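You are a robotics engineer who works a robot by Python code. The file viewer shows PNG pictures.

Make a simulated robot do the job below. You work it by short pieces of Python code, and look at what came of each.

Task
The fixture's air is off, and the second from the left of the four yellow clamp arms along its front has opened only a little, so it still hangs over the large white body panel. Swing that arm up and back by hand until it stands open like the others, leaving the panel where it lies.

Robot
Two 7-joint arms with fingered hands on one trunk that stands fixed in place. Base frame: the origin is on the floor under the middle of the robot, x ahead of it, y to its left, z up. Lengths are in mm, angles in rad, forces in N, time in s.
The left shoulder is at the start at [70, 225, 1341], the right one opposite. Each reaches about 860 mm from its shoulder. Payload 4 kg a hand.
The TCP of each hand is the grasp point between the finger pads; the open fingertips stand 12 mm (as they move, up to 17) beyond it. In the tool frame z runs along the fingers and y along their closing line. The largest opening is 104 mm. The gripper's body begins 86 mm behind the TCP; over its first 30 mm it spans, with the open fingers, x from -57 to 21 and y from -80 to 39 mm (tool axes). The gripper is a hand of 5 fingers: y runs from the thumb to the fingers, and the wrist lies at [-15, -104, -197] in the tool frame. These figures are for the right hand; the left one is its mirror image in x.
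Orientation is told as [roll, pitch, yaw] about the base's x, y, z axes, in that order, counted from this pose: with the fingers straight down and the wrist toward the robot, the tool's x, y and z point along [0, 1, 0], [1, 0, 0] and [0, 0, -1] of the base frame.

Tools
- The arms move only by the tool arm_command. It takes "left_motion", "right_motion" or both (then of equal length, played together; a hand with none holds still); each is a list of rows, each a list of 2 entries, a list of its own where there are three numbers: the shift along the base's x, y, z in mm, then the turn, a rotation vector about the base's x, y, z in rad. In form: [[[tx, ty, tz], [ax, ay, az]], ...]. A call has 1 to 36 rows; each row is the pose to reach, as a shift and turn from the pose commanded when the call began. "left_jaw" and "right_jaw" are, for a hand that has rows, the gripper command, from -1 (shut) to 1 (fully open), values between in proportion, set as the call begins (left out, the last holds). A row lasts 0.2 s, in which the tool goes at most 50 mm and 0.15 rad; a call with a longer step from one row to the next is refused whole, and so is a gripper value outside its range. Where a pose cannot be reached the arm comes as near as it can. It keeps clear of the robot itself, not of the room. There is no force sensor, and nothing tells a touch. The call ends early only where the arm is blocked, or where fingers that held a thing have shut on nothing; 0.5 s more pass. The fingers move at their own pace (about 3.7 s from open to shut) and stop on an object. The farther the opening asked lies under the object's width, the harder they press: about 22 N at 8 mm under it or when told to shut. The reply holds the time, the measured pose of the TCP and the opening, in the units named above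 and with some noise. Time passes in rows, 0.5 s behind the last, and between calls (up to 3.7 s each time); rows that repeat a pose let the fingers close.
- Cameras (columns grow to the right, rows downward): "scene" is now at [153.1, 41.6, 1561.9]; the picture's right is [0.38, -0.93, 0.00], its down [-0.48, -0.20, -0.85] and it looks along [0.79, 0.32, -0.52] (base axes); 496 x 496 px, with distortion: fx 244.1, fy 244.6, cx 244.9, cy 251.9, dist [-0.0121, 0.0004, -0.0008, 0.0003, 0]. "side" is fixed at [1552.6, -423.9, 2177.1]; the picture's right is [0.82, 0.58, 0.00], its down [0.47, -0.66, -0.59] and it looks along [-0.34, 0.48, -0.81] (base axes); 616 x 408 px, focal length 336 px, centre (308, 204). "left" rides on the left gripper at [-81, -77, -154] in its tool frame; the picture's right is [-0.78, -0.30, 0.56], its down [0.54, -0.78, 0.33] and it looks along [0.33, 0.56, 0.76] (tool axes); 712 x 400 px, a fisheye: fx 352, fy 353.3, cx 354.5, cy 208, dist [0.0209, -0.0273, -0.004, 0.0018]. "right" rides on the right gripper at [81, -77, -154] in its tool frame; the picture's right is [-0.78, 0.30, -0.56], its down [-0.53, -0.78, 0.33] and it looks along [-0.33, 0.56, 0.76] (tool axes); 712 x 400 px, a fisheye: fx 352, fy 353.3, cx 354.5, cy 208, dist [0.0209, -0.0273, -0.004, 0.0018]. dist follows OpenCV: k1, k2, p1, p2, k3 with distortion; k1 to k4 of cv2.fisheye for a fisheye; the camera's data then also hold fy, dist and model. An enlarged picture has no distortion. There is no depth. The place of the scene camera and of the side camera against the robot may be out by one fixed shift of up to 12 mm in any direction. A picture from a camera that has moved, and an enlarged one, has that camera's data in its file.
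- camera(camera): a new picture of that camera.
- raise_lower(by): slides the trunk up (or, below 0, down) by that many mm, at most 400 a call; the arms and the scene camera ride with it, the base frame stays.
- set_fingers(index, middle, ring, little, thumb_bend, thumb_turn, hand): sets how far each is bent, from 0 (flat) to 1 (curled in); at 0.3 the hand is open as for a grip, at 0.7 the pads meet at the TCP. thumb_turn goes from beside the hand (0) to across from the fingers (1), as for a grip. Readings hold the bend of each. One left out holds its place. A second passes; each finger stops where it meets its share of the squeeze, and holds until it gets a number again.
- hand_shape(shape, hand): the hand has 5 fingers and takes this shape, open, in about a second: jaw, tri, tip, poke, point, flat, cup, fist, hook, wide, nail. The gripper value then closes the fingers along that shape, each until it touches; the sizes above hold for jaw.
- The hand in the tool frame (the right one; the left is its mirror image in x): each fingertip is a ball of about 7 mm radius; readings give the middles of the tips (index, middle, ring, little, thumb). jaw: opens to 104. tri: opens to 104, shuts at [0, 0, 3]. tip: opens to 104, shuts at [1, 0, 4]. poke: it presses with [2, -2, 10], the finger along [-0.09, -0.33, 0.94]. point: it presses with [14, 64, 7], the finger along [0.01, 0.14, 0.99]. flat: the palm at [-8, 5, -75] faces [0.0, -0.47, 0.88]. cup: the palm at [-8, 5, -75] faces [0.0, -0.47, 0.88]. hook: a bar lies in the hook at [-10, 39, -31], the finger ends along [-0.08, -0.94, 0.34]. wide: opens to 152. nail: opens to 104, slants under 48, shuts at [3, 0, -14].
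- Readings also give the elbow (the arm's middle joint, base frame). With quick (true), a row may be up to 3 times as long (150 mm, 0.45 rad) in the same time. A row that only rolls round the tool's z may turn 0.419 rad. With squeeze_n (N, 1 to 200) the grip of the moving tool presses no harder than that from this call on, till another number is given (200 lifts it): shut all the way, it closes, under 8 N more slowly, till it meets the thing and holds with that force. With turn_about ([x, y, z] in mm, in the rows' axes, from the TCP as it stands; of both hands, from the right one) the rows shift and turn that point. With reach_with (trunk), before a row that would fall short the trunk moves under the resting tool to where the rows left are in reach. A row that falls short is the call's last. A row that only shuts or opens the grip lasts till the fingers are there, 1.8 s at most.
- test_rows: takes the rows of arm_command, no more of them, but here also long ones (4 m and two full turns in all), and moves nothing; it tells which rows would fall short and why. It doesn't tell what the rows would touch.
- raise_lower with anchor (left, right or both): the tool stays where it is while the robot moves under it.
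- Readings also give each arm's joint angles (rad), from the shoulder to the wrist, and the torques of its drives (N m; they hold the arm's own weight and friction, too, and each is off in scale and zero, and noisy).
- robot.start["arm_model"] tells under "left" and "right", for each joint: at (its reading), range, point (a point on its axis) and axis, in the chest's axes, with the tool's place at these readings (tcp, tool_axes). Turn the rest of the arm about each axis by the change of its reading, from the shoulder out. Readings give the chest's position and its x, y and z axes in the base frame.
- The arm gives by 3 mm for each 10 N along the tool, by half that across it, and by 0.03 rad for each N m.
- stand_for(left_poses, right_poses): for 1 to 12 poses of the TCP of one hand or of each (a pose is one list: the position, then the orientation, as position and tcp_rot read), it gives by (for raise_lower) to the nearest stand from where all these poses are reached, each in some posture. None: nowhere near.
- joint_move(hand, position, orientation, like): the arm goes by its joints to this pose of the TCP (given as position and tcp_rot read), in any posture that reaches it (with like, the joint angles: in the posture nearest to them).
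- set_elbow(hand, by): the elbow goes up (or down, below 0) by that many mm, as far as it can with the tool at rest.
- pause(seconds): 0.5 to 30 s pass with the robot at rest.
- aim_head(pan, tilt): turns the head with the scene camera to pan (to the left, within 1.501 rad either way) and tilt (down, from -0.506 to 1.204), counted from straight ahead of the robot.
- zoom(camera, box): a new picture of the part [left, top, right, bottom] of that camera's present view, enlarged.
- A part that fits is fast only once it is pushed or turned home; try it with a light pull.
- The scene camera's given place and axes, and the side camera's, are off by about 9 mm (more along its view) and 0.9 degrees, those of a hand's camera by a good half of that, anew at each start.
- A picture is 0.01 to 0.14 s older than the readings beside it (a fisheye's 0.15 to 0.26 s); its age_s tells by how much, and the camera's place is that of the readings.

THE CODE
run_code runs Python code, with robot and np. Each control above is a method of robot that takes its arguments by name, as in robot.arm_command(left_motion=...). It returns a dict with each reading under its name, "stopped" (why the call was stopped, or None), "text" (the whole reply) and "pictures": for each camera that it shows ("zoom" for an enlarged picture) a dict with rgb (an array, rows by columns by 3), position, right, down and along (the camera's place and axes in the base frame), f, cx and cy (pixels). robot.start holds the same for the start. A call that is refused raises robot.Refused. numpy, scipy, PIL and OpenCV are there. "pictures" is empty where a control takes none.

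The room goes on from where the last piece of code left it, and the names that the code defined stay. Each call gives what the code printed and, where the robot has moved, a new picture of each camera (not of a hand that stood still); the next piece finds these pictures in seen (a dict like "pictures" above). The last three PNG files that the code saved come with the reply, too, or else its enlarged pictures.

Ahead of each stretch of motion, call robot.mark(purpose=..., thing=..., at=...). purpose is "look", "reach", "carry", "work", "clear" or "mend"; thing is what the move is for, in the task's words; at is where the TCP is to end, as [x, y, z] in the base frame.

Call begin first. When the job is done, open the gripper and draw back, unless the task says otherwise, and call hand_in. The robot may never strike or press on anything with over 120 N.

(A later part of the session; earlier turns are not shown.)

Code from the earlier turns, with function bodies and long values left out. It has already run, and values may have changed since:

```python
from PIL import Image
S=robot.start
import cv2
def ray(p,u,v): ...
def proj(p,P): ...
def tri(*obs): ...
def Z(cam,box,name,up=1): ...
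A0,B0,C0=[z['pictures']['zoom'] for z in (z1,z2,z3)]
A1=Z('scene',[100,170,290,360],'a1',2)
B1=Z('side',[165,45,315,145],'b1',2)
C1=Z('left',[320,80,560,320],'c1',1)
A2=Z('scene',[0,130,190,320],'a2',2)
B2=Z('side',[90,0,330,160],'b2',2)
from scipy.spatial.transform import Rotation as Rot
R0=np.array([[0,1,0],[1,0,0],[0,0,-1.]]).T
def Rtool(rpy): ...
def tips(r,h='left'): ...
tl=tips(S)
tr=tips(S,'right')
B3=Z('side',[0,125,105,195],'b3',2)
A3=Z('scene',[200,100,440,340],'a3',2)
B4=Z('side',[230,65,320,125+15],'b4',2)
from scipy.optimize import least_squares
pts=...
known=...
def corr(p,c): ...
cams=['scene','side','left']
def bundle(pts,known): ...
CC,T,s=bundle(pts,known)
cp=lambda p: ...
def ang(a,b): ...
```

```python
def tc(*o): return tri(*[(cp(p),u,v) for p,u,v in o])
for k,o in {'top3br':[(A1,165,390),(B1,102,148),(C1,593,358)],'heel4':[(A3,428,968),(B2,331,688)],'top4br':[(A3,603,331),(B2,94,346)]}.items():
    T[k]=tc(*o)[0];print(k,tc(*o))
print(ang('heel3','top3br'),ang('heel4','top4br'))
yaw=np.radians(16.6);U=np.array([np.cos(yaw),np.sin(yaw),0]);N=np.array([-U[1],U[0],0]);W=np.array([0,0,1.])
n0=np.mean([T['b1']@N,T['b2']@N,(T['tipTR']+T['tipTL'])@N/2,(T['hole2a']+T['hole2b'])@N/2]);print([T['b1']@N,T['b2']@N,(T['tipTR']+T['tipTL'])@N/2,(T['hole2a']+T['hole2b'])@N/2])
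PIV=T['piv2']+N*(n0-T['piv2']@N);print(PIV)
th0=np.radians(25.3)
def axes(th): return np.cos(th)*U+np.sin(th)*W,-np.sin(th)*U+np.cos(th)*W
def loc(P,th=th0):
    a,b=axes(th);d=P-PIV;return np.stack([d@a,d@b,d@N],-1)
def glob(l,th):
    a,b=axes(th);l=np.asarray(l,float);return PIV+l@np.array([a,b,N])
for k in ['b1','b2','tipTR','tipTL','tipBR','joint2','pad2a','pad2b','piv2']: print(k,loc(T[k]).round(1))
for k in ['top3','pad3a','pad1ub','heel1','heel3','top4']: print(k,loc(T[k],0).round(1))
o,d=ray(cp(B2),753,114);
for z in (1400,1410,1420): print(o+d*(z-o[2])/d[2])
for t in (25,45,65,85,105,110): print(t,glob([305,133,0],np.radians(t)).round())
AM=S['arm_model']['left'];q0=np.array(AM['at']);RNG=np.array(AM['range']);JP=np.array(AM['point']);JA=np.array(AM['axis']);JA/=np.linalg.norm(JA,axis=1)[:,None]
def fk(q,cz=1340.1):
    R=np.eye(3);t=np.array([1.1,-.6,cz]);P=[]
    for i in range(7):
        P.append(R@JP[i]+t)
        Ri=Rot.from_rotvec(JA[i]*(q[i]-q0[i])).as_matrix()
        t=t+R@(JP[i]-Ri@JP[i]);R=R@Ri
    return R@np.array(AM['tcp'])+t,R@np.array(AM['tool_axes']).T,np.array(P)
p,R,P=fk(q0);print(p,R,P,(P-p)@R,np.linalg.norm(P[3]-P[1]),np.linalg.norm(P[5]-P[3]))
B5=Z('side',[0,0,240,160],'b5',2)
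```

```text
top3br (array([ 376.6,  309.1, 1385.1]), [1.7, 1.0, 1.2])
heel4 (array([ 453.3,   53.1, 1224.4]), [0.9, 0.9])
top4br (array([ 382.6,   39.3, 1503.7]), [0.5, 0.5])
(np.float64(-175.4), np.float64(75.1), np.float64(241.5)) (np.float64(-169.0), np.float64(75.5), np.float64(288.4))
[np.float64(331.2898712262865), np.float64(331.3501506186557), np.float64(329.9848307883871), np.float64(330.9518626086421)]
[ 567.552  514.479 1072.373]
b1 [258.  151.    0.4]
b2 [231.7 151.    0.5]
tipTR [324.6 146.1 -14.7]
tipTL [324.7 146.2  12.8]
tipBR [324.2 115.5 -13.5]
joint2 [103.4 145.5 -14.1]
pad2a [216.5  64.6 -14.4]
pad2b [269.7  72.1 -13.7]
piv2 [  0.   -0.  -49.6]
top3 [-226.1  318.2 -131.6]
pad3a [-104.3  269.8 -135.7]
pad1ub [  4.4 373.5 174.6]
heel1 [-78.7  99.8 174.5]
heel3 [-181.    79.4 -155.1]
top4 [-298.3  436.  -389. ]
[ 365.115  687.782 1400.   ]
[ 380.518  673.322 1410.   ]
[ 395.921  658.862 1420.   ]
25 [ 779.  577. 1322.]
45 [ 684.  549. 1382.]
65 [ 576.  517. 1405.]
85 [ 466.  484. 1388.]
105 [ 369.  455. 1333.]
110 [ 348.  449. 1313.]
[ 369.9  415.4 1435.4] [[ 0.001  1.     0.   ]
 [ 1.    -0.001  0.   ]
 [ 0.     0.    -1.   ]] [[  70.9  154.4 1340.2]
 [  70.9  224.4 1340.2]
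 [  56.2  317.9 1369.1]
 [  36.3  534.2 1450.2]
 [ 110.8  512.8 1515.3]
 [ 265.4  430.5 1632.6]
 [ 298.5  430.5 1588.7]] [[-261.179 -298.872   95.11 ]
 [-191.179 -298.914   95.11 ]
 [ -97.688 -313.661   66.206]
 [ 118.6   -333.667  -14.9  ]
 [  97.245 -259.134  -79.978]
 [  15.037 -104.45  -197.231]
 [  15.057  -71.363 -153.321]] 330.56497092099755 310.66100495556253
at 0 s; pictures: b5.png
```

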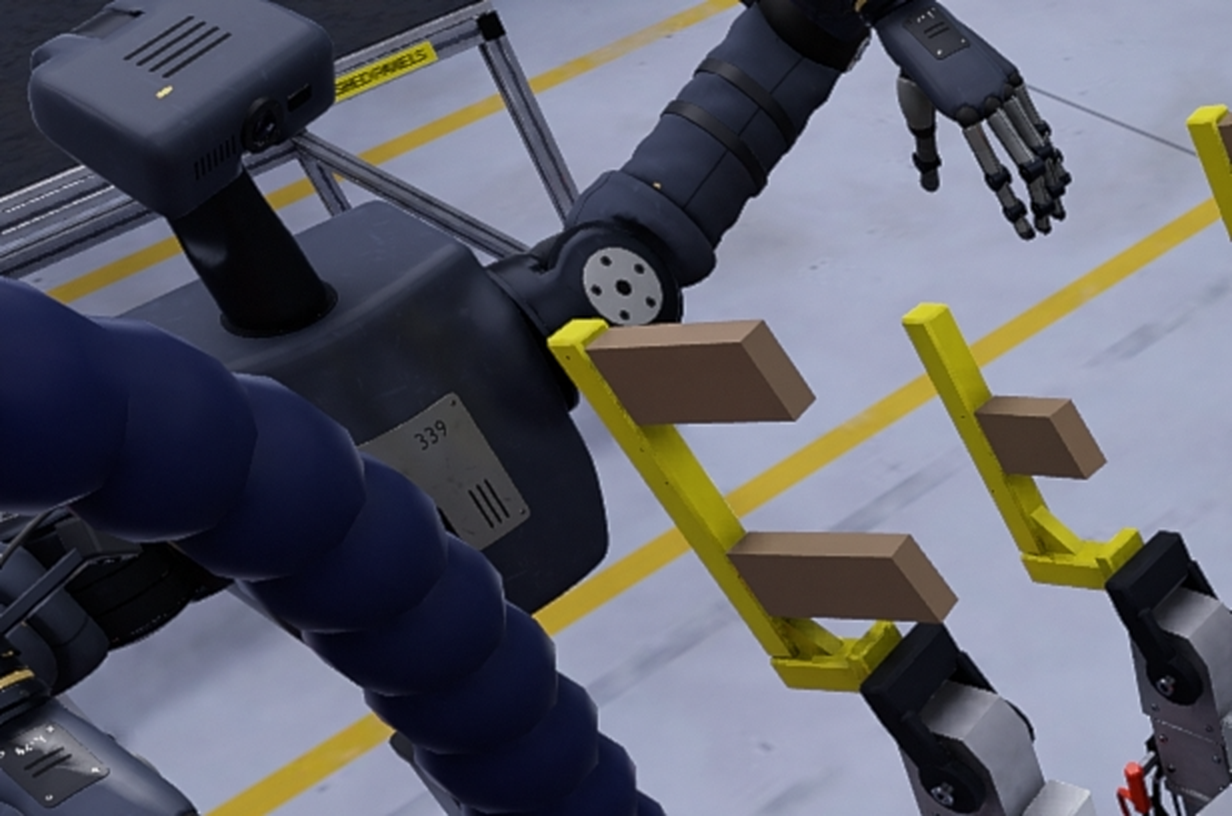

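```python
def Rp(pitch):
    z=np.cos(pitch)*U-np.sin(pitch)*W;return np.stack([np.cross(N,z),N,z],1)
def rpy(R): return Rot.from_matrix(R@R0.T).as_euler('xyz')
def swivel(P):
    s,e,w=P[1],P[3],P[5];a=(w-s)/np.linalg.norm(w-s);l=np.cross(W,a);l/=np.linalg.norm(l);up=np.cross(a,l)
    return np.arctan2((e-s)@up,(e-s)@l)
def ik(p,R,sw,cz,qi):
    def r(q):
        a,b,P=fk(q,cz);return np.r_[a-p,200*Rot.from_matrix(b@R.T).as_rotvec(),30*(swivel(P)-sw)]
    s=least_squares(r,np.clip(qi,RNG[:,0]+1e-3,RNG[:,1]-1e-3),bounds=(RNG[:,0],RNG[:,1]));return s.x,np.sqrt(2*s.cost)
def seg(a,b,n=15): return np.linspace(a,b,n)
OB={'3':np.r_[seg([392,325,1378],[452,331,1160]),seg([410,327,1305],[500,340,1328])],
    '1':np.r_[seg([398,668,1402],[456,678,1180]),seg([405,670,1403],[510,695,1430])],
    '4':np.r_[seg([396,57,1495],[465,72,1230]),seg([400,58,1495],[533,92,1530])]}
def dseg(X,a,b):
    t=np.clip((X-a)@(b-a)/((b-a)@(b-a)+1e-9),0,1);return np.linalg.norm(X-a-t[:,None]*(b-a),axis=1).min()
def clear(q,cz):
    p,R,P=fk(q,cz);g=lambda v:p+R@np.array(v,float)
    caps={'up':(P[1],P[3],55),'fore':(P[3],P[5],50),'palm':(P[5],g([15,5,-90]),45),'thumb':(g([0,-55,-100]),g([0,-60,2]),18),'idx':(g([-10,30,-70]),g([-6,59,3]),14),'lit':(g([45,20,-80]),g([43,57,-19]),14),'cam':(g([-81,-77,-154]),g([-81,-77,-154]),25)}
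    return {k:min((round(dseg(X,a,b)-r-20),n) for n,(a,b,r) in caps.items()) for k,X in OB.items()}
print('start',np.degrees(swivel(fk(q0)[2])),clear(q0,1340))
G=[295,128,0]
for th,pit in [(25.3,40),(25.3,45),(25.3,50),(45,40),(65,40),(85,45),(85,55),(105,50),(105,60),(105,70)]:
    for sw in (0,25,50):
        q,e=ik(glob(G,np.radians(th)),Rp(np.radians(pit)),np.radians(sw),1440,np.array([1.5,1,-1,1,1,-1,0.]) if th<80 else q0)
        print(th,pit,sw,round(e,1),q.round(2),fk(q,1440)[2][3].round(),clear(q,1440))
o,d=ray(S['pictures']['side'],150,195)
for z in (1500,1600,1700,1800,1900): P=o+d*(z-o[2])/d[2];print(P,proj(S['pictures']['scene'],P))
_=Z('scene',[346,0,496,200],'a4',2)
```

```text
start -15.999883647909696 {'3': (73, 'idx'), '1': (184, 'lit'), '4': (266, 'cam')}
25.3 40 0 0.0 [ 1.55  0.7  -1.56  0.74  0.58 -1.17  2.44] [ 336.  422. 1435.] {'3': (43, 'fore'), '1': (175, 'palm'), '4': (258, 'up')}
25.3 40 25 0.0 [ 1.74  0.66 -2.09  0.74  0.92 -1.06  2.57] [ 340.  414. 1476.] {'3': (58, 'fore'), '1': (175, 'palm'), '4': (251, 'up')}
25.3 40 50 0.4 [ 1.87  0.56 -2.57  0.74  1.27 -0.92  2.66] [ 349.  390. 1508.] {'3': (67, 'fore'), '1': (175, 'palm'), '4': (236, 'up')}
25.3 45 0 0.0 [ 1.58  0.64 -1.57  0.62  0.66 -1.18  2.31] [ 347.  406. 1442.] {'3': (36, 'fore'), '1': (176, 'palm'), '4': (247, 'up')}
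25.3 45 25 0.0 [ 1.73  0.61 -2.08  0.62  1.03 -1.08  2.41] [ 349.  399. 1475.] {'3': (51, 'fore'), '1': (176, 'palm'), '4': (241, 'up')}
25.3 45 50 0.0 [ 1.84  0.52 -2.56  0.62  1.42 -0.95  2.46] [ 356.  379. 1502.] {'3': (61, 'fore'), '1': (176, 'palm'), '4': (228, 'up')}
25.3 50 0 0.0 [ 1.6   0.55 -1.58  0.44  0.74 -1.17  2.15] [ 362.  380. 1448.] {'3': (19, 'up'), '1': (177, 'palm'), '4': (229, 'up')}
25.3 50 25 0.0 [ 1.7   0.53 -2.06  0.44  1.14 -1.1   2.22] [ 363.  375. 1469.] {'3': (33, 'up'), '1': (177, 'palm'), '4': (225, 'up')}
25.3 50 50 0.0 [ 1.78  0.47 -2.52  0.44  1.56 -1.    2.24] [ 367.  363. 1486.] {'3': (42, 'up'), '1': (177, 'palm'), '4': (215, 'up')}
45 40 0 0.0 [ 1.7   1.01 -1.63  1.38  0.61 -1.49  2.54] [ 261.  494. 1465.] {'3': (87, 'fore'), '1': (125, 'palm'), '4': (244, 'fore')}
45 40 25 0.0 [ 2.14  0.91 -2.33  1.38  0.9  -1.29  2.75] [ 260.  475. 1544.] {'3': (105, 'fore'), '1': (125, 'palm'), '4': (244, 'fore')}
45 40 50 7.4 [ 2.25  0.81 -2.57  1.38  1.02 -1.19  2.83] [ 265.  456. 1574.] {'3': (110, 'fore'), '1': (125, 'palm'), '4': (244, 'fore')}
65 40 0 0.0 [ 1.91  1.25 -1.76  1.87  0.67 -1.71  2.65] [ 188.  531. 1477.] {'3': (76, 'fore'), '1': (102, 'idx'), '4': (221, 'fore')}
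65 40 25 2.0 [ 2.52  1.08 -2.57  1.86  0.89 -1.5   2.87] [ 180.  510. 1565.] {'3': (81, 'fore'), '1': (102, 'idx'), '4': (221, 'fore')}
65 40 50 14.9 [ 2.52  1.07 -2.57  1.86  0.9  -1.5   2.87] [ 183.  508. 1567.] {'3': (81, 'fore'), '1': (103, 'idx'), '4': (218, 'fore')}
85 45 0 0.0 [ 2.34  1.42 -2.15  2.24  0.8  -1.89  2.72] [ 125.  548. 1477.] {'3': (56, 'palm'), '1': (103, 'idx'), '4': (216, 'fore')}
85 45 25 0.0 [-0.14  2.06  0.14  2.24  1.01 -1.57  2.97] [ 112.  515. 1592.] {'3': (56, 'palm'), '1': (103, 'idx'), '4': (216, 'fore')}
85 45 50 10.0 [-0.1   2.18  0.04  2.23  1.08 -1.44  3.  ] [ 110.  494. 1627.] {'3': (60, 'palm'), '1': (102, 'idx'), '4': (219, 'fore')}
85 55 0 0.0 [-0.84  1.78  1.07  2.13  0.96 -1.94  2.6 ] [ 141.  544. 1490.] {'3': (63, 'thumb'), '1': (103, 'idx'), '4': (218, 'fore')}
85 55 25 0.0 [-0.2   2.09  0.23  2.13  1.19 -1.59  2.79] [ 122.  509. 1600.] {'3': (63, 'thumb'), '1': (103, 'idx'), '4': (218, 'fore')}
85 55 50 0.0 [-0.14  2.46 -0.04  2.13  1.37 -1.21  2.9 ] [ 127.  434. 1690.] {'3': (63, 'thumb'), '1': (103, 'idx'), '4': (218, 'fore')}
105 50 0 9.1 [ 0.58  1.63 -0.46  2.51  0.87 -1.99  2.82] [  80.  554. 1459.] {'3': (37, 'thumb'), '1': (125, 'idx'), '4': (217, 'fore')}
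105 50 25 10.0 [ 0.16  1.92 -0.17  2.51  1.   -1.74  3.  ] [  73.  536. 1550.] {'3': (38, 'thumb'), '1': (125, 'idx'), '4': (219, 'fore')}
105 50 50 18.4 [ 0.19  1.99 -0.22  2.51  1.03 -1.65  3.  ] [  66.  528. 1572.] {'3': (40, 'thumb'), '1': (123, 'idx'), '4': (224, 'fore')}
105 60 0 0.6 [ 0.11  1.66  0.06  2.46  1.03 -2.01  2.75] [  87.  553. 1474.] {'3': (36, 'thumb'), '1': (129, 'idx'), '4': (216, 'fore')}
105 60 25 0.0 [ 0.08  2.05 -0.09  2.46  1.19 -1.65  2.93] [  78.  519. 1590.] {'3': (36, 'thumb'), '1': (129, 'idx'), '4': (216, 'fore')}
105 60 50 4.8 [ 0.03  2.34 -0.18  2.45  1.29 -1.34  3.  ] [  84.  464. 1668.] {'3': (37, 'thumb'), '1': (128, 'idx'), '4': (218, 'fore')}
105 70 0 2.2 [-0.21  1.74  0.39  2.34  1.21 -2.01  2.66] [ 102.  548. 1497.] {'3': (37, 'thumb'), '1': (129, 'idx'), '4': (216, 'fore')}
105 70 25 0.0 [-0.01  2.06  0.03  2.34  1.36 -1.68  2.76] [  92.  516. 1595.] {'3': (36, 'thumb'), '1': (129, 'idx'), '4': (215, 'fore')}
105 70 50 0.0 [-0.04  2.45 -0.14  2.34  1.5  -1.27  2.82] [ 102.  438. 1691.] {'3': (36, 'thumb'), '1': (129, 'idx'), '4': (215, 'fore')}
[ 925.427 -231.011 1500.   ] [[480.254 135.235]]
[1018.054 -259.498 1600.   ] [[500.225  85.301]]
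[1110.68  -287.986 1700.   ] [[518.969  37.997]]
[1203.306 -316.473 1800.   ] [[536.567  -6.782]]
[1295.932 -344.961 1900.   ] [[553.106 -49.162]]
at 0 s; pictures: a4.png
```

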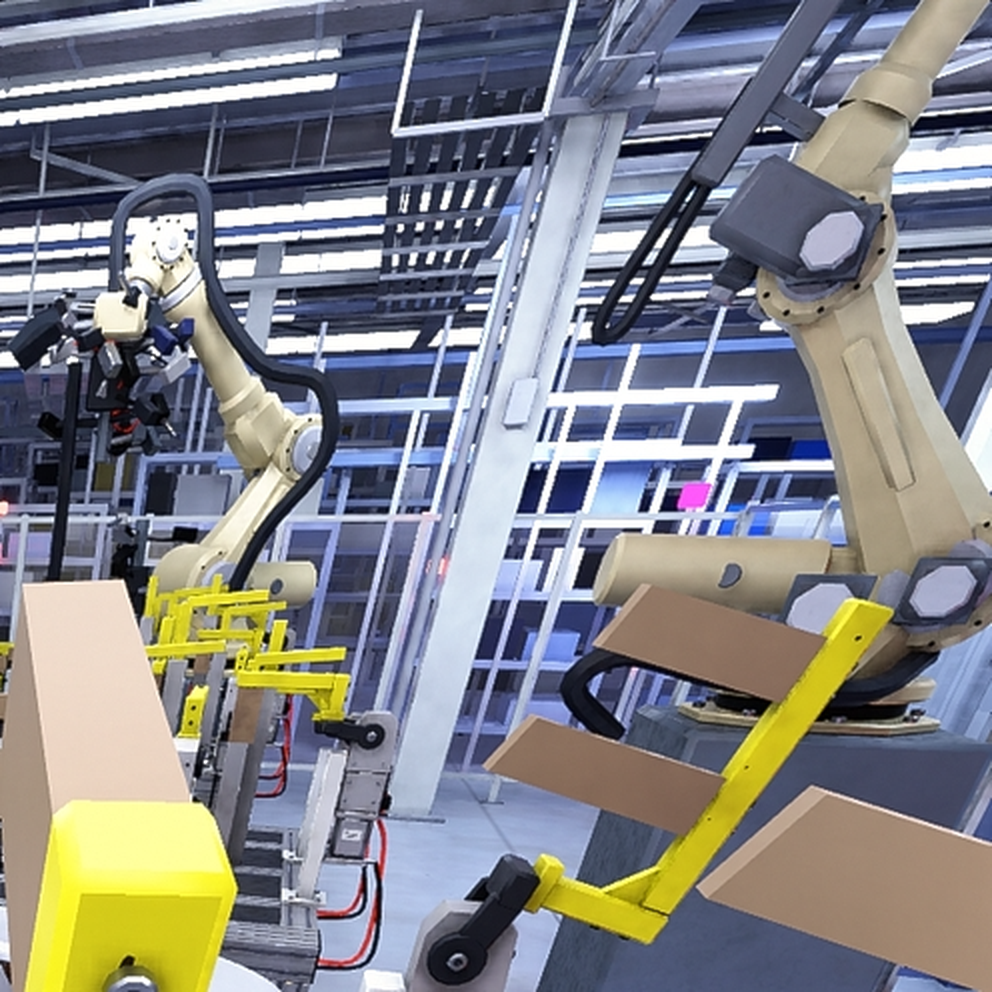

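```python
def rows(poses,p0,Rc): return [[[float(v) for v in (p-p0)],[float(v) for v in Rot.from_matrix(R@Rc.T).as_rotvec()]] for p,R in poses]
pc=np.array(S['left_position']);Rc=Rtool(S['left_tcp_rot'])
rad=np.radians
def swing(p0,p1,n=16,t0=25.3,t1=105,G=G,pw=2):
    return [(glob(G,rad(t0+(t1-t0)*s)),Rp(rad(p0+(p1-p0)*s**pw))) for s in np.linspace(0,1,n+1)[1:]]
for p0,p1 in [(43,55),(43,62),(43,70),(43,80)]:
    g=glob(G,th0);Rg=Rp(rad(p0));pre=g-70*Rg[:,2]+20*W
    ps=[(pre,Rg),(g,Rg)]+swing(p0,p1)
    ps=[(p-100*W,R) for p,R in ps]
    r=robot.test_rows(left_motion=rows(ps,pc,Rc));print(p0,p1,r['text'])
print(r.keys())
```

```text
43 55 left hand would fall short: row 2 (row 2: joint 1, 2 at its end (1 is at the shoulder); short by 28.0 mm and 0.0 rad; another posture of the arm reaches the last pose; with reach_with the robot looks for a place from which the rows are in reach)
left fingertips at the last pose, as now bent (base frame): [[365.0, 514.0, 1226.0], [352.0, 511.0, 1215.0], [336.0, 508.0, 1209.0], [315.0, 498.0, 1216.0], [393.0, 400.0, 1223.0]]
43 62 left hand would fall short: row 2 (row 2: joint 1, 2 at its end (1 is at the shoulder); short by 28.0 mm and 0.0 rad; another posture of the arm reaches the last pose; with reach_with the robot looks for a place from which the rows are in reach)
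left fingertips at the last pose, as now bent (base frame): [[365.0, 514.0, 1225.0], [351.0, 511.0, 1216.0], [334.0, 507.0, 1211.0], [314.0, 498.0, 1221.0], [393.0, 400.0, 1223.0]]
43 70 left hand would fall short: row 2 (row 2: joint 1, 2 at its end (1 is at the shoulder); short by 28.0 mm and 0.0 rad; another posture of the arm reaches the last pose; with reach_with the robot looks for a place from which the rows are in reach)
left fingertips at the last pose, as now bent (base frame): [[365.0, 514.0, 1224.0], [350.0, 511.0, 1217.0], [333.0, 507.0, 1215.0], [314.0, 498.0, 1228.0], [393.0, 400.0, 1223.0]]
43 80 left hand would fall short: row 2 (row 2: joint 1, 2 at its end (1 is at the shoulder); short by 28.0 mm and 0.0 rad; another posture of the arm reaches the last pose; with reach_with the robot looks for a place from which the rows are in reach)
left fingertips at the last pose, as now bent (base frame): [[365.0, 514.0, 1223.0], [349.0, 510.0, 1219.0], [332.0, 506.0, 1220.0], [315.0, 498.0, 1236.0], [392.0, 400.0, 1223.0]]
dict_keys(['stopped', 'text', 'left hand would fall short', 'left fingertips at the last pose, as now bent (base frame)', 'pictures'])
at 0 s; pictures: scene, side
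```

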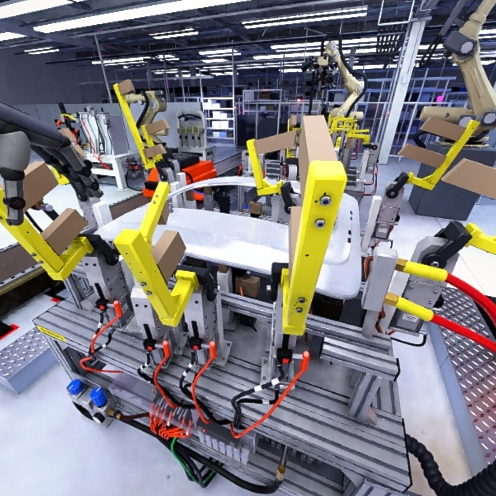

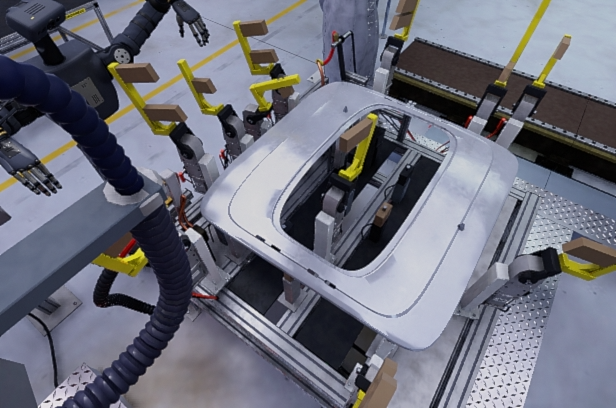

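```python
# analytic-ish IK by swivel, branch A/B
_,Rr,Pr=fk(q0,0);L1=np.linalg.norm(Pr[3]-Pr[1]);L2=np.linalg.norm(Pr[5]-Pr[3]);WR=(Pr[5]-fk(q0,0)[0])@Rr
def ikf(p,R,sw,cz,qi):
    def r(q):
        a,b,P=fk(q,cz);return np.r_[a-p,200*Rot.from_matrix(b@R.T).as_rotvec(),100*(swivel(P)-sw)]
    s=least_squares(r,qi,method='lm');return s.x,np.sqrt(2*s.cost)
qA=np.array([1.58,.64,-1.57,.62,.66,-1.18,2.31])
for cz in (1440,1400):
  for pit in (50,60,70,80,90):
    for sw in (10,0,-20,-40,-60):
        q=qA.copy()
        for s in np.linspace(0,1,9):
            q,e=ikf(glob(G,rad(25.3+79.7*s)),Rp(rad(43+(pit-43)*s*s)),rad(sw*s),cz,q)
        m=np.minimum(q-RNG[:,0],RNG[:,1]-q)
        print(cz,pit,sw,round(e,1),q.round(2),'margin',m.min().round(2),m.argmin()+1,fk(q,cz)[2][3].round(),clear(q,cz)['3'])
```

```text
1440 50 10 0.0 [ 3.46  1.36 -3.42  2.55  0.91 -1.86  2.95] margin -0.86 3 [  69.  548. 1508.] (36, 'thumb')
1440 50 0 0.0 [ 4.06  1.5  -3.96  2.55  0.83 -1.99  2.83] margin -1.39 3 [  72.  555. 1456.] (36, 'thumb')
1440 50 -20 0.0 [ 0.    1.29  0.24  2.55  0.61 -2.21  2.54] margin -0.21 6 [  91.  543. 1354.] (36, 'thumb')
1440 50 -40 0.0 [ 0.17  0.98  0.21  2.55  0.26 -2.36  2.12] margin -0.35 6 [ 122.  500. 1265.] (36, 'thumb')
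1440 50 -60 0.0 [ 0.28  0.66  0.26  2.55 -0.17 -2.38  1.63] margin -0.37 6 [ 162.  431. 1199.] (36, 'thumb')
1440 60 10 0.0 [ 3.26  1.34 -3.16  2.46  1.1  -1.88  2.82] margin -0.59 3 [  82.  545. 1519.] (36, 'thumb')
1440 60 0 0.0 [ 3.22  1.49 -3.05  2.46  1.02 -2.02  2.74] margin -0.49 3 [  88.  553. 1468.] (36, 'thumb')
1440 60 -20 0.0 [ 0.29  1.33  0.02  2.46  0.79 -2.29  2.49] margin -0.28 6 [ 113.  545. 1370.] (36, 'thumb')
1440 60 -40 0.0 [ 0.35  1.01  0.11  2.46  0.4  -2.48  2.08] margin -0.47 6 [ 149.  505. 1283.] (36, 'thumb')
1440 60 -60 0.0 [ 0.42  0.69  0.2   2.46 -0.15 -2.52  1.51] margin -0.52 6 [ 191.  438. 1219.] (36, 'thumb')
1440 70 10 0.0 [ 3.05  1.32 -2.92  2.34  1.26 -1.92  2.7 ] margin -0.35 3 [  98.  543. 1526.] (36, 'thumb')
1440 70 0 0.0 [ 2.68  1.46 -2.48  2.34  1.17 -2.07  2.63] margin -0.07 6 [ 107.  551. 1477.] (36, 'thumb')
1440 70 -20 0.0 [ 0.6   1.33 -0.24  2.34  0.93 -2.36  2.43] margin -0.35 6 [ 134.  544. 1382.] (36, 'thumb')
1440 70 -40 0.0 [ 0.5   1.02  0.    2.34  0.5  -2.58  2.03] margin -0.57 6 [ 171.  506. 1298.] (36, 'thumb')
1440 70 -60 0.0 [ 0.53  0.71  0.14  2.34 -0.18 -2.64  1.38] margin -0.63 6 [ 214.  441. 1236.] (36, 'thumb')
1440 80 10 0.0 [ 2.84  1.29 -2.7   2.22  1.38 -1.98  2.58] margin -0.13 3 [ 118.  539. 1529.] (37, 'thumb')
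1440 80 0 0.0 [ 2.38  1.41 -2.17  2.22  1.29 -2.13  2.53] margin -0.13 6 [ 127.  547. 1483.] (37, 'thumb')
1440 80 -20 0.0 [ 0.85  1.31 -0.48  2.22  1.04 -2.43  2.37] margin -0.42 6 [ 154.  540. 1391.] (37, 'thumb')
1440 80 -40 0.0 [ 0.63  1.01 -0.1   2.22  0.56 -2.66  1.97] margin -0.66 6 [ 191.  504. 1310.] (37, 'thumb')
1440 80 -60 0.0 [ 0.62  0.71  0.07  2.22 -0.25 -2.72  1.23] margin -0.71 6 [ 232.  441. 1249.] (33, 'fore')
1440 90 10 0.0 [ 2.63  1.26 -2.5   2.1   1.47 -2.05  2.46] margin -0.04 6 [ 140.  535. 1530.] (37, 'thumb')
1440 90 0 0.0 [ 2.19  1.35 -1.98  2.1   1.37 -2.2   2.43] margin -0.2 6 [ 148.  543. 1485.] (37, 'thumb')
1440 90 -20 0.0 [ 1.02  1.27 -0.66  2.1   1.11 -2.5   2.29] margin -0.49 6 [ 173.  536. 1396.] (37, 'thumb')
1440 90 -40 0.0 [ 0.74  1.   -0.2   2.1   0.59 -2.74  1.88] margin -0.73 6 [ 208.  499. 1318.] (37, 'thumb')
1440 90 -60 0.0 [ 0.69  0.71  0.02  2.1  -0.36 -2.78  1.04] margin -0.77 6 [ 247.  439. 1260.] (23, 'fore')
1400 50 10 0.0 [ 3.48  1.29 -3.29  2.53  1.05 -1.86  2.89] margin -0.72 3 [  60.  542. 1490.] (36, 'thumb')
1400 50 0 0.0 [ 3.63  1.45 -3.37  2.53  0.98 -2.01  2.79] margin -0.81 3 [  71.  552. 1441.] (36, 'thumb')
1400 50 -20 0.0 [ 0.23  1.37  0.16  2.53  0.76 -2.27  2.54] margin -0.26 6 [ 105.  548. 1343.] (36, 'thumb')
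1400 50 -40 0.0 [ 0.38  1.05  0.16  2.53  0.39 -2.46  2.13] margin -0.45 6 [ 149.  512. 1257.] (36, 'thumb')
1400 50 -60 0.0 [ 0.48  0.73  0.22  2.53 -0.13 -2.5   1.58] margin -0.5 6 [ 200.  448. 1193.] (36, 'thumb')
1400 60 10 0.0 [ 3.31  1.28 -3.07  2.42  1.22 -1.9   2.76] margin -0.51 3 [  74.  540. 1500.] (36, 'thumb')
1400 60 0 0.0 [ 3.19  1.43 -2.88  2.42  1.15 -2.05  2.69] margin -0.32 3 [  88.  550. 1452.] (36, 'thumb')
1400 60 -20 0.0 [ 0.61  1.38 -0.17  2.42  0.92 -2.34  2.48] margin -0.33 6 [ 125.  548. 1358.] (36, 'thumb')
1400 60 -40 0.0 [ 0.55  1.06  0.04  2.42  0.51 -2.56  2.09] margin -0.56 6 [ 172.  513. 1275.] (36, 'thumb')
1400 60 -60 0.0 [ 0.6   0.75  0.15  2.42 -0.14 -2.63  1.45] margin -0.62 6 [ 223.  451. 1214.] (36, 'thumb')
1400 70 10 0.0 [ 3.12  1.26 -2.87  2.3   1.36 -1.95  2.64] margin -0.3 3 [  92.  537. 1506.] (36, 'thumb')
1400 70 0 0.0 [ 2.84  1.4  -2.51  2.3   1.27 -2.11  2.59] margin -0.1 6 [ 106.  548. 1460.] (36, 'thumb')
1400 70 -20 0.0 [ 0.95  1.36 -0.48  2.3   1.04 -2.41  2.42] margin -0.4 6 [ 144.  545. 1369.] (36, 'thumb')
1400 70 -40 0.0 [ 0.7   1.06 -0.08  2.3   0.6  -2.65  2.03] margin -0.64 6 [ 191.  512. 1289.] (36, 'thumb')
1400 70 -60 0.0 [ 0.7   0.75  0.08  2.3  -0.2  -2.72  1.29] margin -0.71 6 [ 241.  451. 1230.] (36, 'thumb')
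1400 80 10 0.0 [ 2.92  1.24 -2.68  2.18  1.46 -2.02  2.52] margin -0.12 3 [ 113.  534. 1509.] (37, 'thumb')
1400 80 0 0.0 [ 2.57  1.36 -2.25  2.18  1.37 -2.17  2.49] margin -0.17 6 [ 127.  544. 1465.] (37, 'thumb')
1400 80 -20 0.0 [ 1.16  1.32 -0.69  2.18  1.13 -2.48  2.36] margin -0.47 6 [ 163.  541. 1377.] (37, 'thumb')
1400 80 -40 0.0 [ 0.82  1.05 -0.19  2.18  0.65 -2.73  1.97] margin -0.72 6 [ 208.  508. 1300.] (37, 'thumb')
1400 80 -60 0.0 [ 0.78  0.75  0.02  2.18 -0.3  -2.79  1.11] margin -0.78 6 [ 256.  449. 1242.] (28, 'fore')
1400 90 10 0.0 [ 2.73  1.21 -2.51  2.05  1.54 -2.1   2.41] margin -0.09 6 [ 136.  529. 1510.] (37, 'thumb')
1400 90 0 0.0 [ 2.37  1.31 -2.07  2.05  1.44 -2.25  2.39] margin -0.24 6 [ 148.  539. 1467.] (37, 'thumb')
1400 90 -20 0.0 [ 1.29  1.27 -0.82  2.05  1.19 -2.55  2.28] margin -0.54 6 [ 182.  535. 1382.] (37, 'thumb')
1400 90 -40 0.0 [ 0.92  1.02 -0.29  2.05  0.65 -2.8   1.87] margin -0.79 6 [ 223.  503. 1307.] (37, 'thumb')
1400 90 -60 0.0 [ 0.84  0.73 -0.04  2.05 -0.45 -2.83  0.89] margin -0.82 6 [ 267.  445. 1252.] (19, 'fore')
at 0 s; pictures: none, as the robot has not moved
```

```python
def Rg_(pitch,de): return Rp(rad(pitch))@Rot.from_rotvec([rad(de),0,0]).as_matrix()
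print((Rg_(40,15)@WR)@N)
def swing(p0,p1,d0,d1,n=16,t0=25.3,t1=105,G=G,pw=2):
    return [(glob(G,rad(t0+(t1-t0)*s)),Rg_(p0+(p1-p0)*s**pw,d0+(d1-d0)*s)) for s in np.linspace(0,1,n+1)[1:]]
for dz in (0,50,100):
  for de in (8,15):
    for p0,p1 in [(30,45),(36,50),(42,55)]:
        g=glob(G,th0);Rg=Rg_(p0,de);pre=g-50*Rp(rad(p0))[:,2]+35*W
        ps=[(pre,Rg),(g,Rg)]+swing(p0,p1,de,de)
        ps=[(p-dz*W,R) for p,R in ps]
        r=robot.test_rows(left_motion=rows(ps,pc,Rc));print(dz,de,p0,p1,r['text'].split('\n')[0][:260])
```

```text
-49.84362629202949
0 8 30 45 every row is in reach
0 8 36 50 every row is in reach
0 8 42 55 every row is in reach
0 15 30 45 every row is in reach
0 15 36 50 every row is in reach
0 15 42 55 every row is in reach
50 8 30 45 left hand would fall short: row 18 (row 18: joint 4, 6 at its end (1 is at the shoulder); short by 20.0 mm and 0.017 rad; the last pose is in reach with the trunk moved by -50.0 mm; with reach_with the robot looks for a place from which the rows are in reach)
50 8 36 50 every row is in reach
50 8 42 55 every row is in reach
50 15 30 45 left hand would fall short: row 18 (row 18: joint 4, 6 at its end (1 is at the shoulder); short by 14.0 mm and 0.017 rad; the last pose is in reach with the trunk moved by -50.0 mm; with reach_with the robot looks for a place from which the rows are in reach)
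50 15 36 50 every row is in reach
50 15 42 55 every row is in reach
100 8 30 45 left hand would fall short: row 2, 17, 18 (row 2: joint 1, 7 at its end (1 is at the shoulder); short by 6.0 mm and 0.0 rad; the last pose is in reach with the trunk moved by -100.0 mm; with reach_with the robot looks for a place from which the rows are in rea
100 8 36 50 left hand would fall short: row 18 (row 18: joint 4 at its end (1 is at the shoulder); short by 17.0 mm and 0.017 rad; the last pose is in reach with the trunk moved by -50.0 mm; with reach_with the robot looks for a place from which the rows are in reach)
100 8 42 55 left hand would fall short: row 2 (row 2: joint 1, 2 at its end (1 is at the shoulder); short by 7.0 mm and 0.0 rad; another posture of the arm reaches the last pose; with reach_with the robot looks for a place from which the rows are in reach)
100 15 30 45 left hand would fall short: row 17, 18 (row 17: joint 4 at its end (1 is at the shoulder); short by 6.0 mm and 0.0 rad; the last pose is in reach with the trunk moved by -100.0 mm; with reach_with the robot looks for a place from which the rows are in reach)
100 15 36 50 left hand would fall short: row 18 (row 18: joint 4 at its end (1 is at the shoulder); short by 11.0 mm and 0.0 rad; the last pose is in reach with the trunk moved by -50.0 mm; with reach_with the robot looks for a place from which the rows are in reach)
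100 15 42 55 every row is in reach
at 0 s; pictures: scene, side
```

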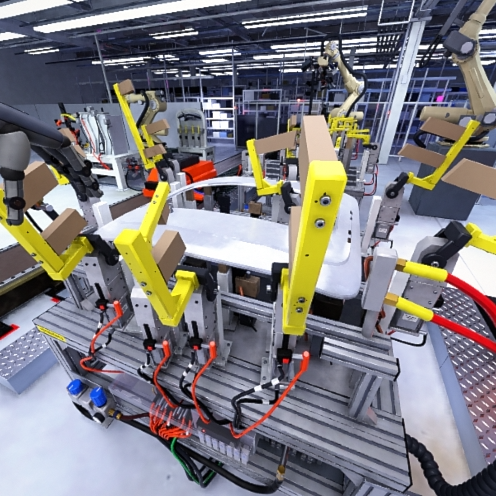

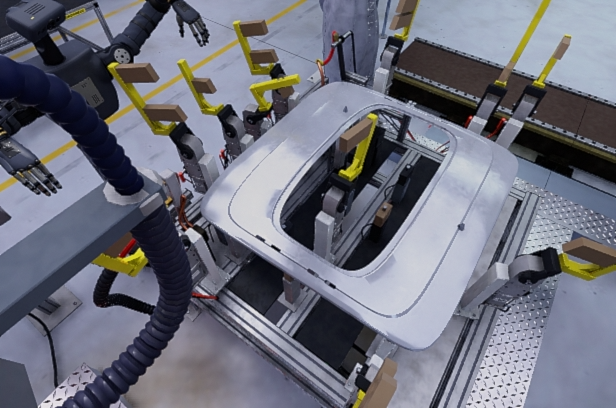

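```python
qB=np.array([-1.0,2.3,.6,1.0,1.1,-1.,2.6])
for cz,de,p0 in [(1340,12,35),(1340,15,36),(1390,12,35),(1390,15,36)]:
    print('--',cz,de,p0)
    for sw in (-15,0,15,30,45,60):
        q,e=ikf(glob(G,th0),Rg_(p0,de),rad(sw),cz,qA)
        q2=q.copy();q2[0]-=np.pi;q2[1]=np.pi-q2[1];q2[2]+=np.pi
        mm=lambda q:np.minimum(q-RNG[:,0],RNG[:,1]-q).min().round(2)
        print(sw,round(e,1),q.round(2),'A',mm(q),'B',mm(q2),q2[:3].round(2),fk(q,cz)[2][3].round(),clear(q,cz))
    for p1 in (45,55):
      for sw in (0,20,40):
        q,e=ikf(glob(G,rad(105)),Rg_(p1,de),rad(sw),cz,np.array([0.08,2.05,-0.09,2.46,1.19,-1.65,2.8]))
        print(' end',p1,sw,round(e,1),q.round(2),mm(q),fk(q,cz)[2][3].round(),clear(q,cz))
```

```text
-- 1340 12 35
-15 0.0 [ 1.61  0.82 -1.3   0.87  0.62 -1.13  2.21] A 0.79 B -0.38 [-1.53  2.32  1.84] [ 309.  453. 1354.] {'3': (61, 'fore'), '1': (142, 'fore'), '4': (288, 'up')}
0 0.0 [ 1.76  0.83 -1.66  0.87  0.81 -1.05  2.31] A 0.7 B -0.23 [-1.38  2.31  1.49] [ 304.  455. 1384.] {'3': (64, 'fore'), '1': (140, 'fore'), '4': (289, 'up')}
15 0.0 [ 1.92  0.8  -2.01  0.87  1.   -0.96  2.39] A 0.56 B -0.07 [-1.23  2.34  1.14] [ 301.  450. 1414.] {'3': (64, 'fore'), '1': (144, 'fore'), '4': (286, 'up')}
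30 0.0 [ 2.04  0.74 -2.33  0.87  1.19 -0.86  2.46] A 0.23 B 0.05 [-1.1   2.4   0.81] [ 302.  437. 1442.] {'3': (64, 'fore'), '1': (154, 'fore'), '4': (280, 'up')}
45 0.0 [ 2.13  0.66 -2.63  0.87  1.4  -0.75  2.5 ] A -0.06 B 0.08 [-1.02  2.48  0.51] [ 307.  419. 1466.] {'3': (61, 'fore'), '1': (160, 'palm'), '4': (269, 'up')}
60 0.0 [ 2.17  0.56 -2.89  0.87  1.63 -0.64  2.51] A -0.33 B -0.01 [-0.97  2.58  0.25] [ 314.  396. 1484.] {'3': (57, 'fore'), '1': (160, 'palm'), '4': (254, 'up')}
 end 45 0 0.0 [ 0.96  1.93 -0.49  2.49  1.21 -1.65  2.65] 0.03 [  -8.  536. 1416.] {'3': (37, 'thumb'), '1': (127, 'idx'), '4': (266, 'fore')}
 end 45 20 0.0 [ 0.68  2.23 -0.39  2.49  1.29 -1.33  2.75] 0.03 [ -38.  491. 1503.] {'3': (37, 'thumb'), '1': (127, 'idx'), '4': (266, 'fore')}
 end 45 40 0.0 [ 0.51  2.52 -0.4   2.49  1.35 -1.    2.84] 0.03 [ -43.  422. 1579.] {'3': (37, 'thumb'), '1': (127, 'idx'), '4': (266, 'fore')}
 end 55 0 0.0 [ 0.74  1.9  -0.24  2.36  1.37 -1.75  2.54] 0.15 [  17.  539. 1428.] {'3': (37, 'thumb'), '1': (128, 'idx'), '4': (261, 'fore')}
 end 55 20 0.0 [ 0.57  2.2  -0.25  2.36  1.48 -1.43  2.59] 0.15 [ -16.  494. 1511.] {'3': (37, 'thumb'), '1': (128, 'idx'), '4': (261, 'fore')}
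 end 55 40 0.0 [ 0.45  2.5  -0.31  2.36  1.59 -1.1   2.6 ] 0.06 [ -26.  426. 1584.] {'3': (37, 'thumb'), '1': (128, 'idx'), '4': (261, 'fore')}
-- 1340 15 36
-15 0.0 [ 1.62  0.83 -1.31  0.85  0.69 -1.1   2.15] A 0.82 B -0.37 [-1.52  2.31  1.83] [ 306.  456. 1357.] {'3': (66, 'fore'), '1': (137, 'fore'), '4': (290, 'up')}
0 0.0 [ 1.78  0.84 -1.67  0.85  0.89 -1.02  2.24] A 0.76 B -0.21 [-1.36  2.3   1.48] [ 301.  457. 1387.] {'3': (69, 'fore'), '1': (135, 'fore'), '4': (290, 'up')}
15 0.0 [ 1.93  0.81 -2.02  0.85  1.08 -0.92  2.32] A 0.55 B -0.06 [-1.21  2.33  1.13] [ 298.  452. 1416.] {'3': (70, 'fore'), '1': (139, 'fore'), '4': (287, 'up')}
30 0.0 [ 2.05  0.75 -2.34  0.85  1.28 -0.82  2.37] A 0.22 B 0.06 [-1.09  2.39  0.8 ] [ 299.  440. 1443.] {'3': (69, 'fore'), '1': (149, 'fore'), '4': (281, 'up')}
45 0.0 [ 2.13  0.67 -2.64  0.85  1.5  -0.71  2.4 ] A -0.07 B 0.1 [-1.01  2.47  0.5 ] [ 304.  422. 1466.] {'3': (66, 'fore'), '1': (154, 'palm'), '4': (272, 'up')}
60 0.0 [ 2.18  0.57 -2.91  0.85  1.74 -0.6   2.39] A -0.34 B -0.0 [-0.96  2.57  0.24] [ 311.  399. 1484.] {'3': (62, 'fore'), '1': (154, 'palm'), '4': (257, 'up')}
 end 45 0 0.0 [ 1.03  1.98 -0.56  2.48  1.25 -1.57  2.61] 0.04 [ -23.  532. 1417.] {'3': (37, 'thumb'), '1': (127, 'idx'), '4': (278, 'fore')}
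 end 45 20 0.0 [ 0.73  2.26 -0.44  2.48  1.32 -1.24  2.7 ] 0.04 [ -51.  485. 1503.] {'3': (37, 'thumb'), '1': (127, 'idx'), '4': (278, 'fore')}
 end 45 40 0.0 [ 0.54  2.55 -0.46  2.48  1.37 -0.91  2.79] 0.02 [ -52.  416. 1580.] {'3': (37, 'thumb'), '1': (127, 'idx'), '4': (278, 'fore')}
 end 55 0 0.0 [ 0.82  1.93 -0.33  2.35  1.41 -1.68  2.51] 0.16 [   4.  536. 1429.] {'3': (38, 'thumb'), '1': (128, 'idx'), '4': (272, 'fore')}
 end 55 20 0.0 [ 0.62  2.23 -0.31  2.35  1.52 -1.35  2.54] 0.16 [ -28.  489. 1512.] {'3': (38, 'thumb'), '1': (128, 'idx'), '4': (272, 'fore')}
 end 55 40 0.0 [ 0.48  2.52 -0.36  2.35  1.63 -1.02  2.54] 0.04 [ -34.  421. 1584.] {'3': (38, 'thumb'), '1': (128, 'idx'), '4': (272, 'fore')}
-- 1390 12 35
-15 0.0 [ 1.48  0.84 -1.24  0.91  0.55 -1.09  2.28] A 0.73 B -0.51 [-1.66  2.3   1.9 ] [ 305.  458. 1376.] {'3': (65, 'fore'), '1': (139, 'fore'), '4': (285, 'up')}
0 0.0 [ 1.65  0.86 -1.61  0.91  0.73 -1.01  2.39] A 0.62 B -0.34 [-1.49  2.28  1.53] [ 301.  461. 1408.] {'3': (71, 'fore'), '1': (137, 'fore'), '4': (285, 'up')}
15 0.0 [ 1.82  0.83 -1.97  0.91  0.91 -0.93  2.48] A 0.52 B -0.17 [-1.33  2.31  1.17] [ 301.  456. 1440.] {'3': (75, 'fore'), '1': (142, 'fore'), '4': (282, 'up')}
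30 0.0 [ 1.95  0.77 -2.3   0.91  1.09 -0.83  2.57] A 0.26 B -0.04 [-1.19  2.37  0.84] [ 305.  444. 1470.] {'3': (78, 'fore'), '1': (153, 'fore'), '4': (276, 'up')}
45 0.0 [ 2.05  0.69 -2.6   0.91  1.27 -0.72  2.63] A -0.04 B 0.06 [-1.09  2.45  0.54] [ 311.  426. 1495.] {'3': (78, 'fore'), '1': (160, 'palm'), '4': (266, 'up')}
60 0.0 [ 2.1   0.58 -2.87  0.91  1.48 -0.6   2.67] A -0.31 B 0.01 [-1.04  2.56  0.27] [ 320.  402. 1514.] {'3': (76, 'fore'), '1': (160, 'palm'), '4': (252, 'up')}
 end 45 0 0.0 [ 1.17  1.89 -0.86  2.56  1.03 -1.63  2.7 ] -0.04 [  -6.  542. 1437.] {'3': (37, 'thumb'), '1': (127, 'idx'), '4': (266, 'fore')}
 end 45 20 0.0 [ 0.68  2.15 -0.55  2.56  1.09 -1.33  2.87] -0.04 [ -23.  507. 1534.] {'3': (37, 'thumb'), '1': (127, 'idx'), '4': (266, 'fore')}
 end 45 40 0.0 [ 0.43  2.43 -0.49  2.56  1.09 -1.03  3.04] -0.04 [ -15.  447. 1619.] {'3': (37, 'thumb'), '1': (127, 'idx'), '4': (266, 'fore')}
 end 55 0 0.0 [ 0.93  1.85 -0.58  2.45  1.22 -1.72  2.6 ] 0.07 [  17.  545. 1451.] {'3': (37, 'thumb'), '1': (128, 'idx'), '4': (261, 'fore')}
 end 55 20 0.0 [ 0.57  2.13 -0.39  2.45  1.32 -1.4   2.7 ] 0.07 [  -5.  508. 1543.] {'3': (37, 'thumb'), '1': (128, 'idx'), '4': (261, 'fore')}
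 end 55 40 0.0 [ 0.39  2.43 -0.39  2.45  1.39 -1.07  2.78] 0.07 [  -4.  446. 1624.] {'3': (37, 'thumb'), '1': (128, 'idx'), '4': (261, 'fore')}
-- 1390 15 36
-15 0.0 [ 1.5   0.86 -1.25  0.9   0.63 -1.05  2.22] A 0.78 B -0.49 [-1.64  2.29  1.89] [ 302.  461. 1379.] {'3': (71, 'fore'), '1': (133, 'fore'), '4': (287, 'up')}
0 0.0 [ 1.66  0.87 -1.61  0.9   0.81 -0.98  2.32] A 0.68 B -0.32 [-1.48  2.27  1.53] [ 298.  464. 1411.] {'3': (77, 'fore'), '1': (131, 'fore'), '4': (287, 'up')}
15 0.0 [ 1.83  0.85 -1.98  0.9   0.98 -0.88  2.41] A 0.59 B -0.16 [-1.31  2.3   1.16] [ 298.  459. 1442.] {'3': (81, 'fore'), '1': (137, 'fore'), '4': (284, 'up')}
30 0.0 [ 1.96  0.79 -2.31  0.9   1.17 -0.78  2.49] A 0.25 B -0.03 [-1.18  2.36  0.83] [ 301.  447. 1471.] {'3': (83, 'fore'), '1': (148, 'fore'), '4': (278, 'up')}
45 0.0 [ 2.06  0.7  -2.61  0.9   1.36 -0.67  2.54] A -0.05 B 0.07 [-1.08  2.44  0.53] [ 308.  429. 1496.] {'3': (83, 'fore'), '1': (154, 'palm'), '4': (269, 'up')}
60 0.0 [ 2.11  0.6  -2.88  0.9   1.58 -0.55  2.56] A -0.32 B 0.02 [-1.03  2.54  0.26] [ 317.  406. 1515.] {'3': (81, 'fore'), '1': (154, 'palm'), '4': (255, 'up')}
 end 45 0 0.0 [ 1.21  1.94 -0.91  2.55  1.06 -1.54  2.66] -0.03 [ -22.  538. 1438.] {'3': (37, 'thumb'), '1': (127, 'idx'), '4': (278, 'fore')}
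 end 45 20 0.0 [ 0.73  2.18 -0.61  2.55  1.11 -1.24  2.83] -0.03 [ -37.  501. 1534.] {'3': (37, 'thumb'), '1': (127, 'idx'), '4': (278, 'fore')}
 end 45 40 0.0 [ 0.47  2.45 -0.55  2.55  1.1  -0.94  3.  ] -0.03 [ -27.  442. 1619.] {'3': (37, 'thumb'), '1': (127, 'idx'), '4': (278, 'fore')}
 end 55 0 0.0 [ 1.01  1.88 -0.65  2.44  1.26 -1.64  2.57] 0.08 [   3.  542. 1452.] {'3': (38, 'thumb'), '1': (128, 'idx'), '4': (272, 'fore')}
 end 55 20 0.0 [ 0.62  2.16 -0.45  2.44  1.35 -1.32  2.66] 0.08 [ -17.  504. 1543.] {'3': (38, 'thumb'), '1': (128, 'idx'), '4': (272, 'fore')}
 end 55 40 0.0 [ 0.42  2.45 -0.44  2.44  1.42 -0.99  2.72] 0.08 [ -14.  442. 1624.] {'3': (38, 'thumb'), '1': (128, 'idx'), '4': (272, 'fore')}
at 0 s; pictures: none, as the robot has not moved
```

```python
G=[297,131,0];P0_,P1_,DE=38,52,12
g=glob(G,th0);Rg=Rg_(P0_,DE);a0,b0=axes(th0)
pre=g+45*b0-25*a0
def ease(n,k=.25):
    t=(np.arange(n)+.5)/n;v=np.minimum(1,np.minimum(t,1-t)/k+.15);return np.cumsum(v)/v.sum()
def bez(P,s):
    P=[np.array(p,float) for p in P]
    while len(P)>1: P=[(1-s)*a+s*b for a,b in zip(P[:-1],P[1:])]
    return P[0]
rv=Rot.from_matrix(Rg@Rc.T).as_rotvec();print(np.linalg.norm(rv),pre,g)
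app=[(bez([pc,pc+[110,70,25],pre+[-110,-30,70],pre],s),Rot.from_rotvec(rv*s).as_matrix()@Rc) for s in ease(19)]
q=q0.copy()
for i,(p,R) in enumerate(app):
    out=[]
    for sw in (-20,30):
        q,e=ikf(p,R,rad(sw),1340,q);out.append(clear(q,1340))
    print(p.round(),out)
full=app+[(g,Rg)]+swing(P0_,P1_,DE,DE,n=14,G=G)
full.append((full[-1][0]+[20,10,110],Rg_(62,DE)))
print(robot.test_rows(left_motion=rows(full,pc,Rc))['text'])
```

```text
1.92677772223497 [ 731.133  563.245 1347.733] [ 771.223  575.196 1317.733]
[ 375.  420. 1436.] [{'3': (81, 'idx'), '1': (179, 'lit'), '4': (269, 'cam')}, {'3': (81, 'idx'), '1': (179, 'lit'), '4': (269, 'cam')}]
[ 385.  426. 1438.] [{'3': (92, 'thumb'), '1': (172, 'lit'), '4': (272, 'cam')}, {'3': (92, 'thumb'), '1': (172, 'lit'), '4': (272, 'cam')}]
[ 400.  435. 1440.] [{'3': (89, 'thumb'), '1': (162, 'lit'), '4': (275, 'cam')}, {'3': (89, 'thumb'), '1': (162, 'lit'), '4': (275, 'cam')}]
[ 420.  446. 1442.] [{'3': (86, 'thumb'), '1': (149, 'lit'), '4': (280, 'cam')}, {'3': (86, 'thumb'), '1': (149, 'lit'), '4': (280, 'cam')}]
[ 443.  458. 1442.] [{'3': (87, 'thumb'), '1': (135, 'lit'), '4': (284, 'cam')}, {'3': (87, 'thumb'), '1': (135, 'lit'), '4': (284, 'cam')}]
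[ 466.  469. 1441.] [{'3': (93, 'thumb'), '1': (122, 'lit'), '4': (287, 'cam')}, {'3': (93, 'thumb'), '1': (122, 'lit'), '4': (287, 'cam')}]
[ 490.  480. 1439.] [{'3': (103, 'thumb'), '1': (111, 'lit'), '4': (290, 'cam')}, {'3': (103, 'thumb'), '1': (111, 'lit'), '4': (290, 'cam')}]
[ 514.  490. 1435.] [{'3': (113, 'thumb'), '1': (100, 'lit'), '4': (293, 'cam')}, {'3': (113, 'thumb'), '1': (100, 'lit'), '4': (293, 'cam')}]
[ 538.  500. 1430.] [{'3': (110, 'thumb'), '1': (92, 'lit'), '4': (297, 'cam')}, {'3': (110, 'thumb'), '1': (92, 'lit'), '4': (297, 'cam')}]
[ 562.  510. 1424.] [{'3': (114, 'thumb'), '1': (88, 'lit'), '4': (303, 'cam')}, {'3': (114, 'thumb'), '1': (88, 'lit'), '4': (303, 'cam')}]
[ 587.  518. 1416.] [{'3': (122, 'thumb'), '1': (86, 'lit'), '4': (310, 'cam')}, {'3': (122, 'thumb'), '1': (86, 'lit'), '4': (310, 'cam')}]
[ 611.  527. 1408.] [{'3': (136, 'fore'), '1': (87, 'lit'), '4': (315, 'up')}, {'3': (136, 'thumb'), '1': (87, 'lit'), '4': (315, 'up')}]
[ 634.  535. 1398.] [{'3': (123, 'fore'), '1': (87, 'palm'), '4': (314, 'fore')}, {'3': (143, 'fore'), '1': (87, 'palm'), '4': (314, 'fore')}]
[ 658.  542. 1388.] [{'3': (111, 'fore'), '1': (90, 'palm'), '4': (308, 'fore')}, {'3': (132, 'fore'), '1': (90, 'palm'), '4': (308, 'fore')}]
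[ 681.  549. 1377.] [{'3': (100, 'fore'), '1': (99, 'palm'), '4': (302, 'fore')}, {'3': (121, 'fore'), '1': (99, 'palm'), '4': (302, 'fore')}]
[ 701.  555. 1366.] [{'3': (90, 'fore'), '1': (109, 'palm'), '4': (300, 'fore')}, {'3': (110, 'fore'), '1': (109, 'palm'), '4': (300, 'fore')}]
[ 716.  559. 1357.] [{'3': (82, 'fore'), '1': (119, 'palm'), '4': (299, 'fore')}, {'3': (101, 'fore'), '1': (119, 'palm'), '4': (298, 'fore')}]
[ 726.  562. 1351.] [{'3': (76, 'fore'), '1': (127, 'palm'), '4': (299, 'fore')}, {'3': (94, 'fore'), '1': (127, 'palm'), '4': (295, 'up')}]
[ 731.  563. 1348.] [{'3': (72, 'fore'), '1': (131, 'palm'), '4': (299, 'up')}, {'3': (90, 'fore'), '1': (131, 'palm'), '4': (293, 'up')}]
every row is in reach
left fingertips at the last pose, as now bent (base frame): [[388.0, 523.0, 1425.0], [374.0, 520.0, 1416.0], [357.0, 517.0, 1412.0], [336.0, 511.0, 1421.0], [404.0, 409.0, 1445.0]]
at 0 s; pictures: scene, side
```

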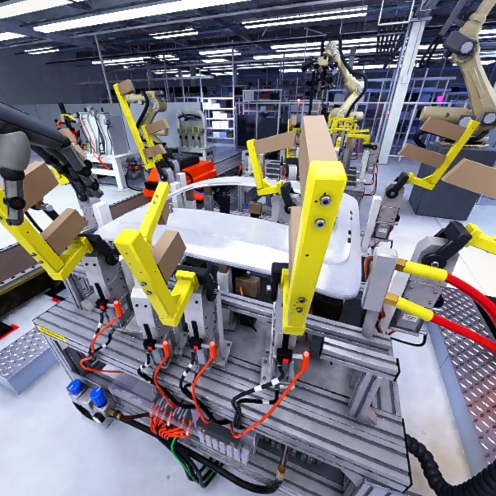

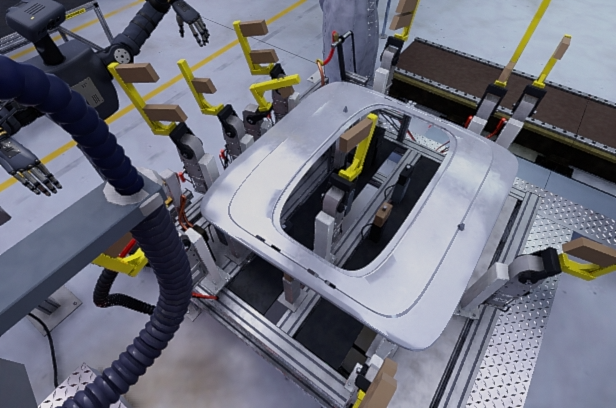

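```python
def go(poses,**kw):
    global pc,Rc,r
    r=robot.arm_command(left_motion=rows(poses,pc,Rc),**kw)
    if r['stopped']: pc=np.array(r['left_position']);Rc=Rtool(r['left_tcp_rot'])
    else: pc,Rc=poses[-1]
    print('stopped',r['stopped'],'aim',poses[-1][0],rpy(poses[-1][1]))
    print('\n'.join(l for l in r['text'].split('\n') if not l.startswith('right')))
    return r
def overlay(p,th,name,extra=None):
    im=np.ascontiguousarray(p['rgb']).copy()
    c=[[a,b,n] for a in (103,325) for b in (115,147) for n in (-16,16)]
    for i in range(8):
        for j in range(i):
            if sum(x!=y for x,y in zip(c[i],c[j]))==1:
                uv=proj(p,glob(seg(c[i],c[j]),th));cv2.polylines(im,[uv.round().astype(np.int32)],False,(255,0,0),1)
    for e in ([] if extra is None else extra): cv2.circle(im,tuple(int(v) for v in proj(p,e)[0].round()),4,(0,255,255),1)
    Image.fromarray(im).save(name+'.png')
robot.mark(purpose='reach',thing='second yellow clamp arm from the left',at=[float(v) for v in g])
r=go(app,left_jaw=0.5)
C2=Z('left',[230,100,510,380],'c2');C2['cam']='left';overlay(cp(C2),th0,'c2',tips(r))
B6=Z('side',[235,45,340,115],'b6',2);B6['cam']='side';overlay(cp(B6),th0,'b6',tips(r))
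A6=Z('scene',[110,130,210,230],'a6',2);A6['cam']='scene';overlay(cp(A6),th0,'a6',tips(r))
```

```text
stopped None aim [ 731.133  563.245 1347.733] [-0.918  0.128  1.695]
clock: 4.3
left_position: [731.4, 561.2, 1347.8]
left_tcp_rot: [-0.914, 0.127, 1.695]
left_opening: 78.8
left_shape: jaw
left_bend: [0.4, 0.4, 0.4, 0.41, 0.4, 0.99]
left_fingertips: [[-6.3, 46.1, 4.2], [10.6, 45.8, 3.9], [26.9, 46.6, -0.6], [42.9, 46.6, -14.4], [0.1, -47.2, 3.0]]
left_joint angles: [-0.822, 2.424, 0.475, 1.077, 1.393, -0.871, 2.482]
left_joint torques: [14.71, 7.1, 4.91, -4.81, -0.77, 0.16, -0.07]
left_elbow: [269.4, 432.0, 1501.7]
left joints allow a turn about the tool's z of: [1.571, -0.698]
trunk travel left (down, up): [-836.0, 104.0]
chest position: [1.1, -0.7, 1340.3]
chest axes: [[1.0, 0.0, -0.0001], [0.0, 1.0, 0.0001], [0.0001, -0.0001, 1.0]]
head pan, tilt: [0.384, 0.55]
at 4 s; pictures: scene, left, side, c2.png, b6.png, a6.png
```

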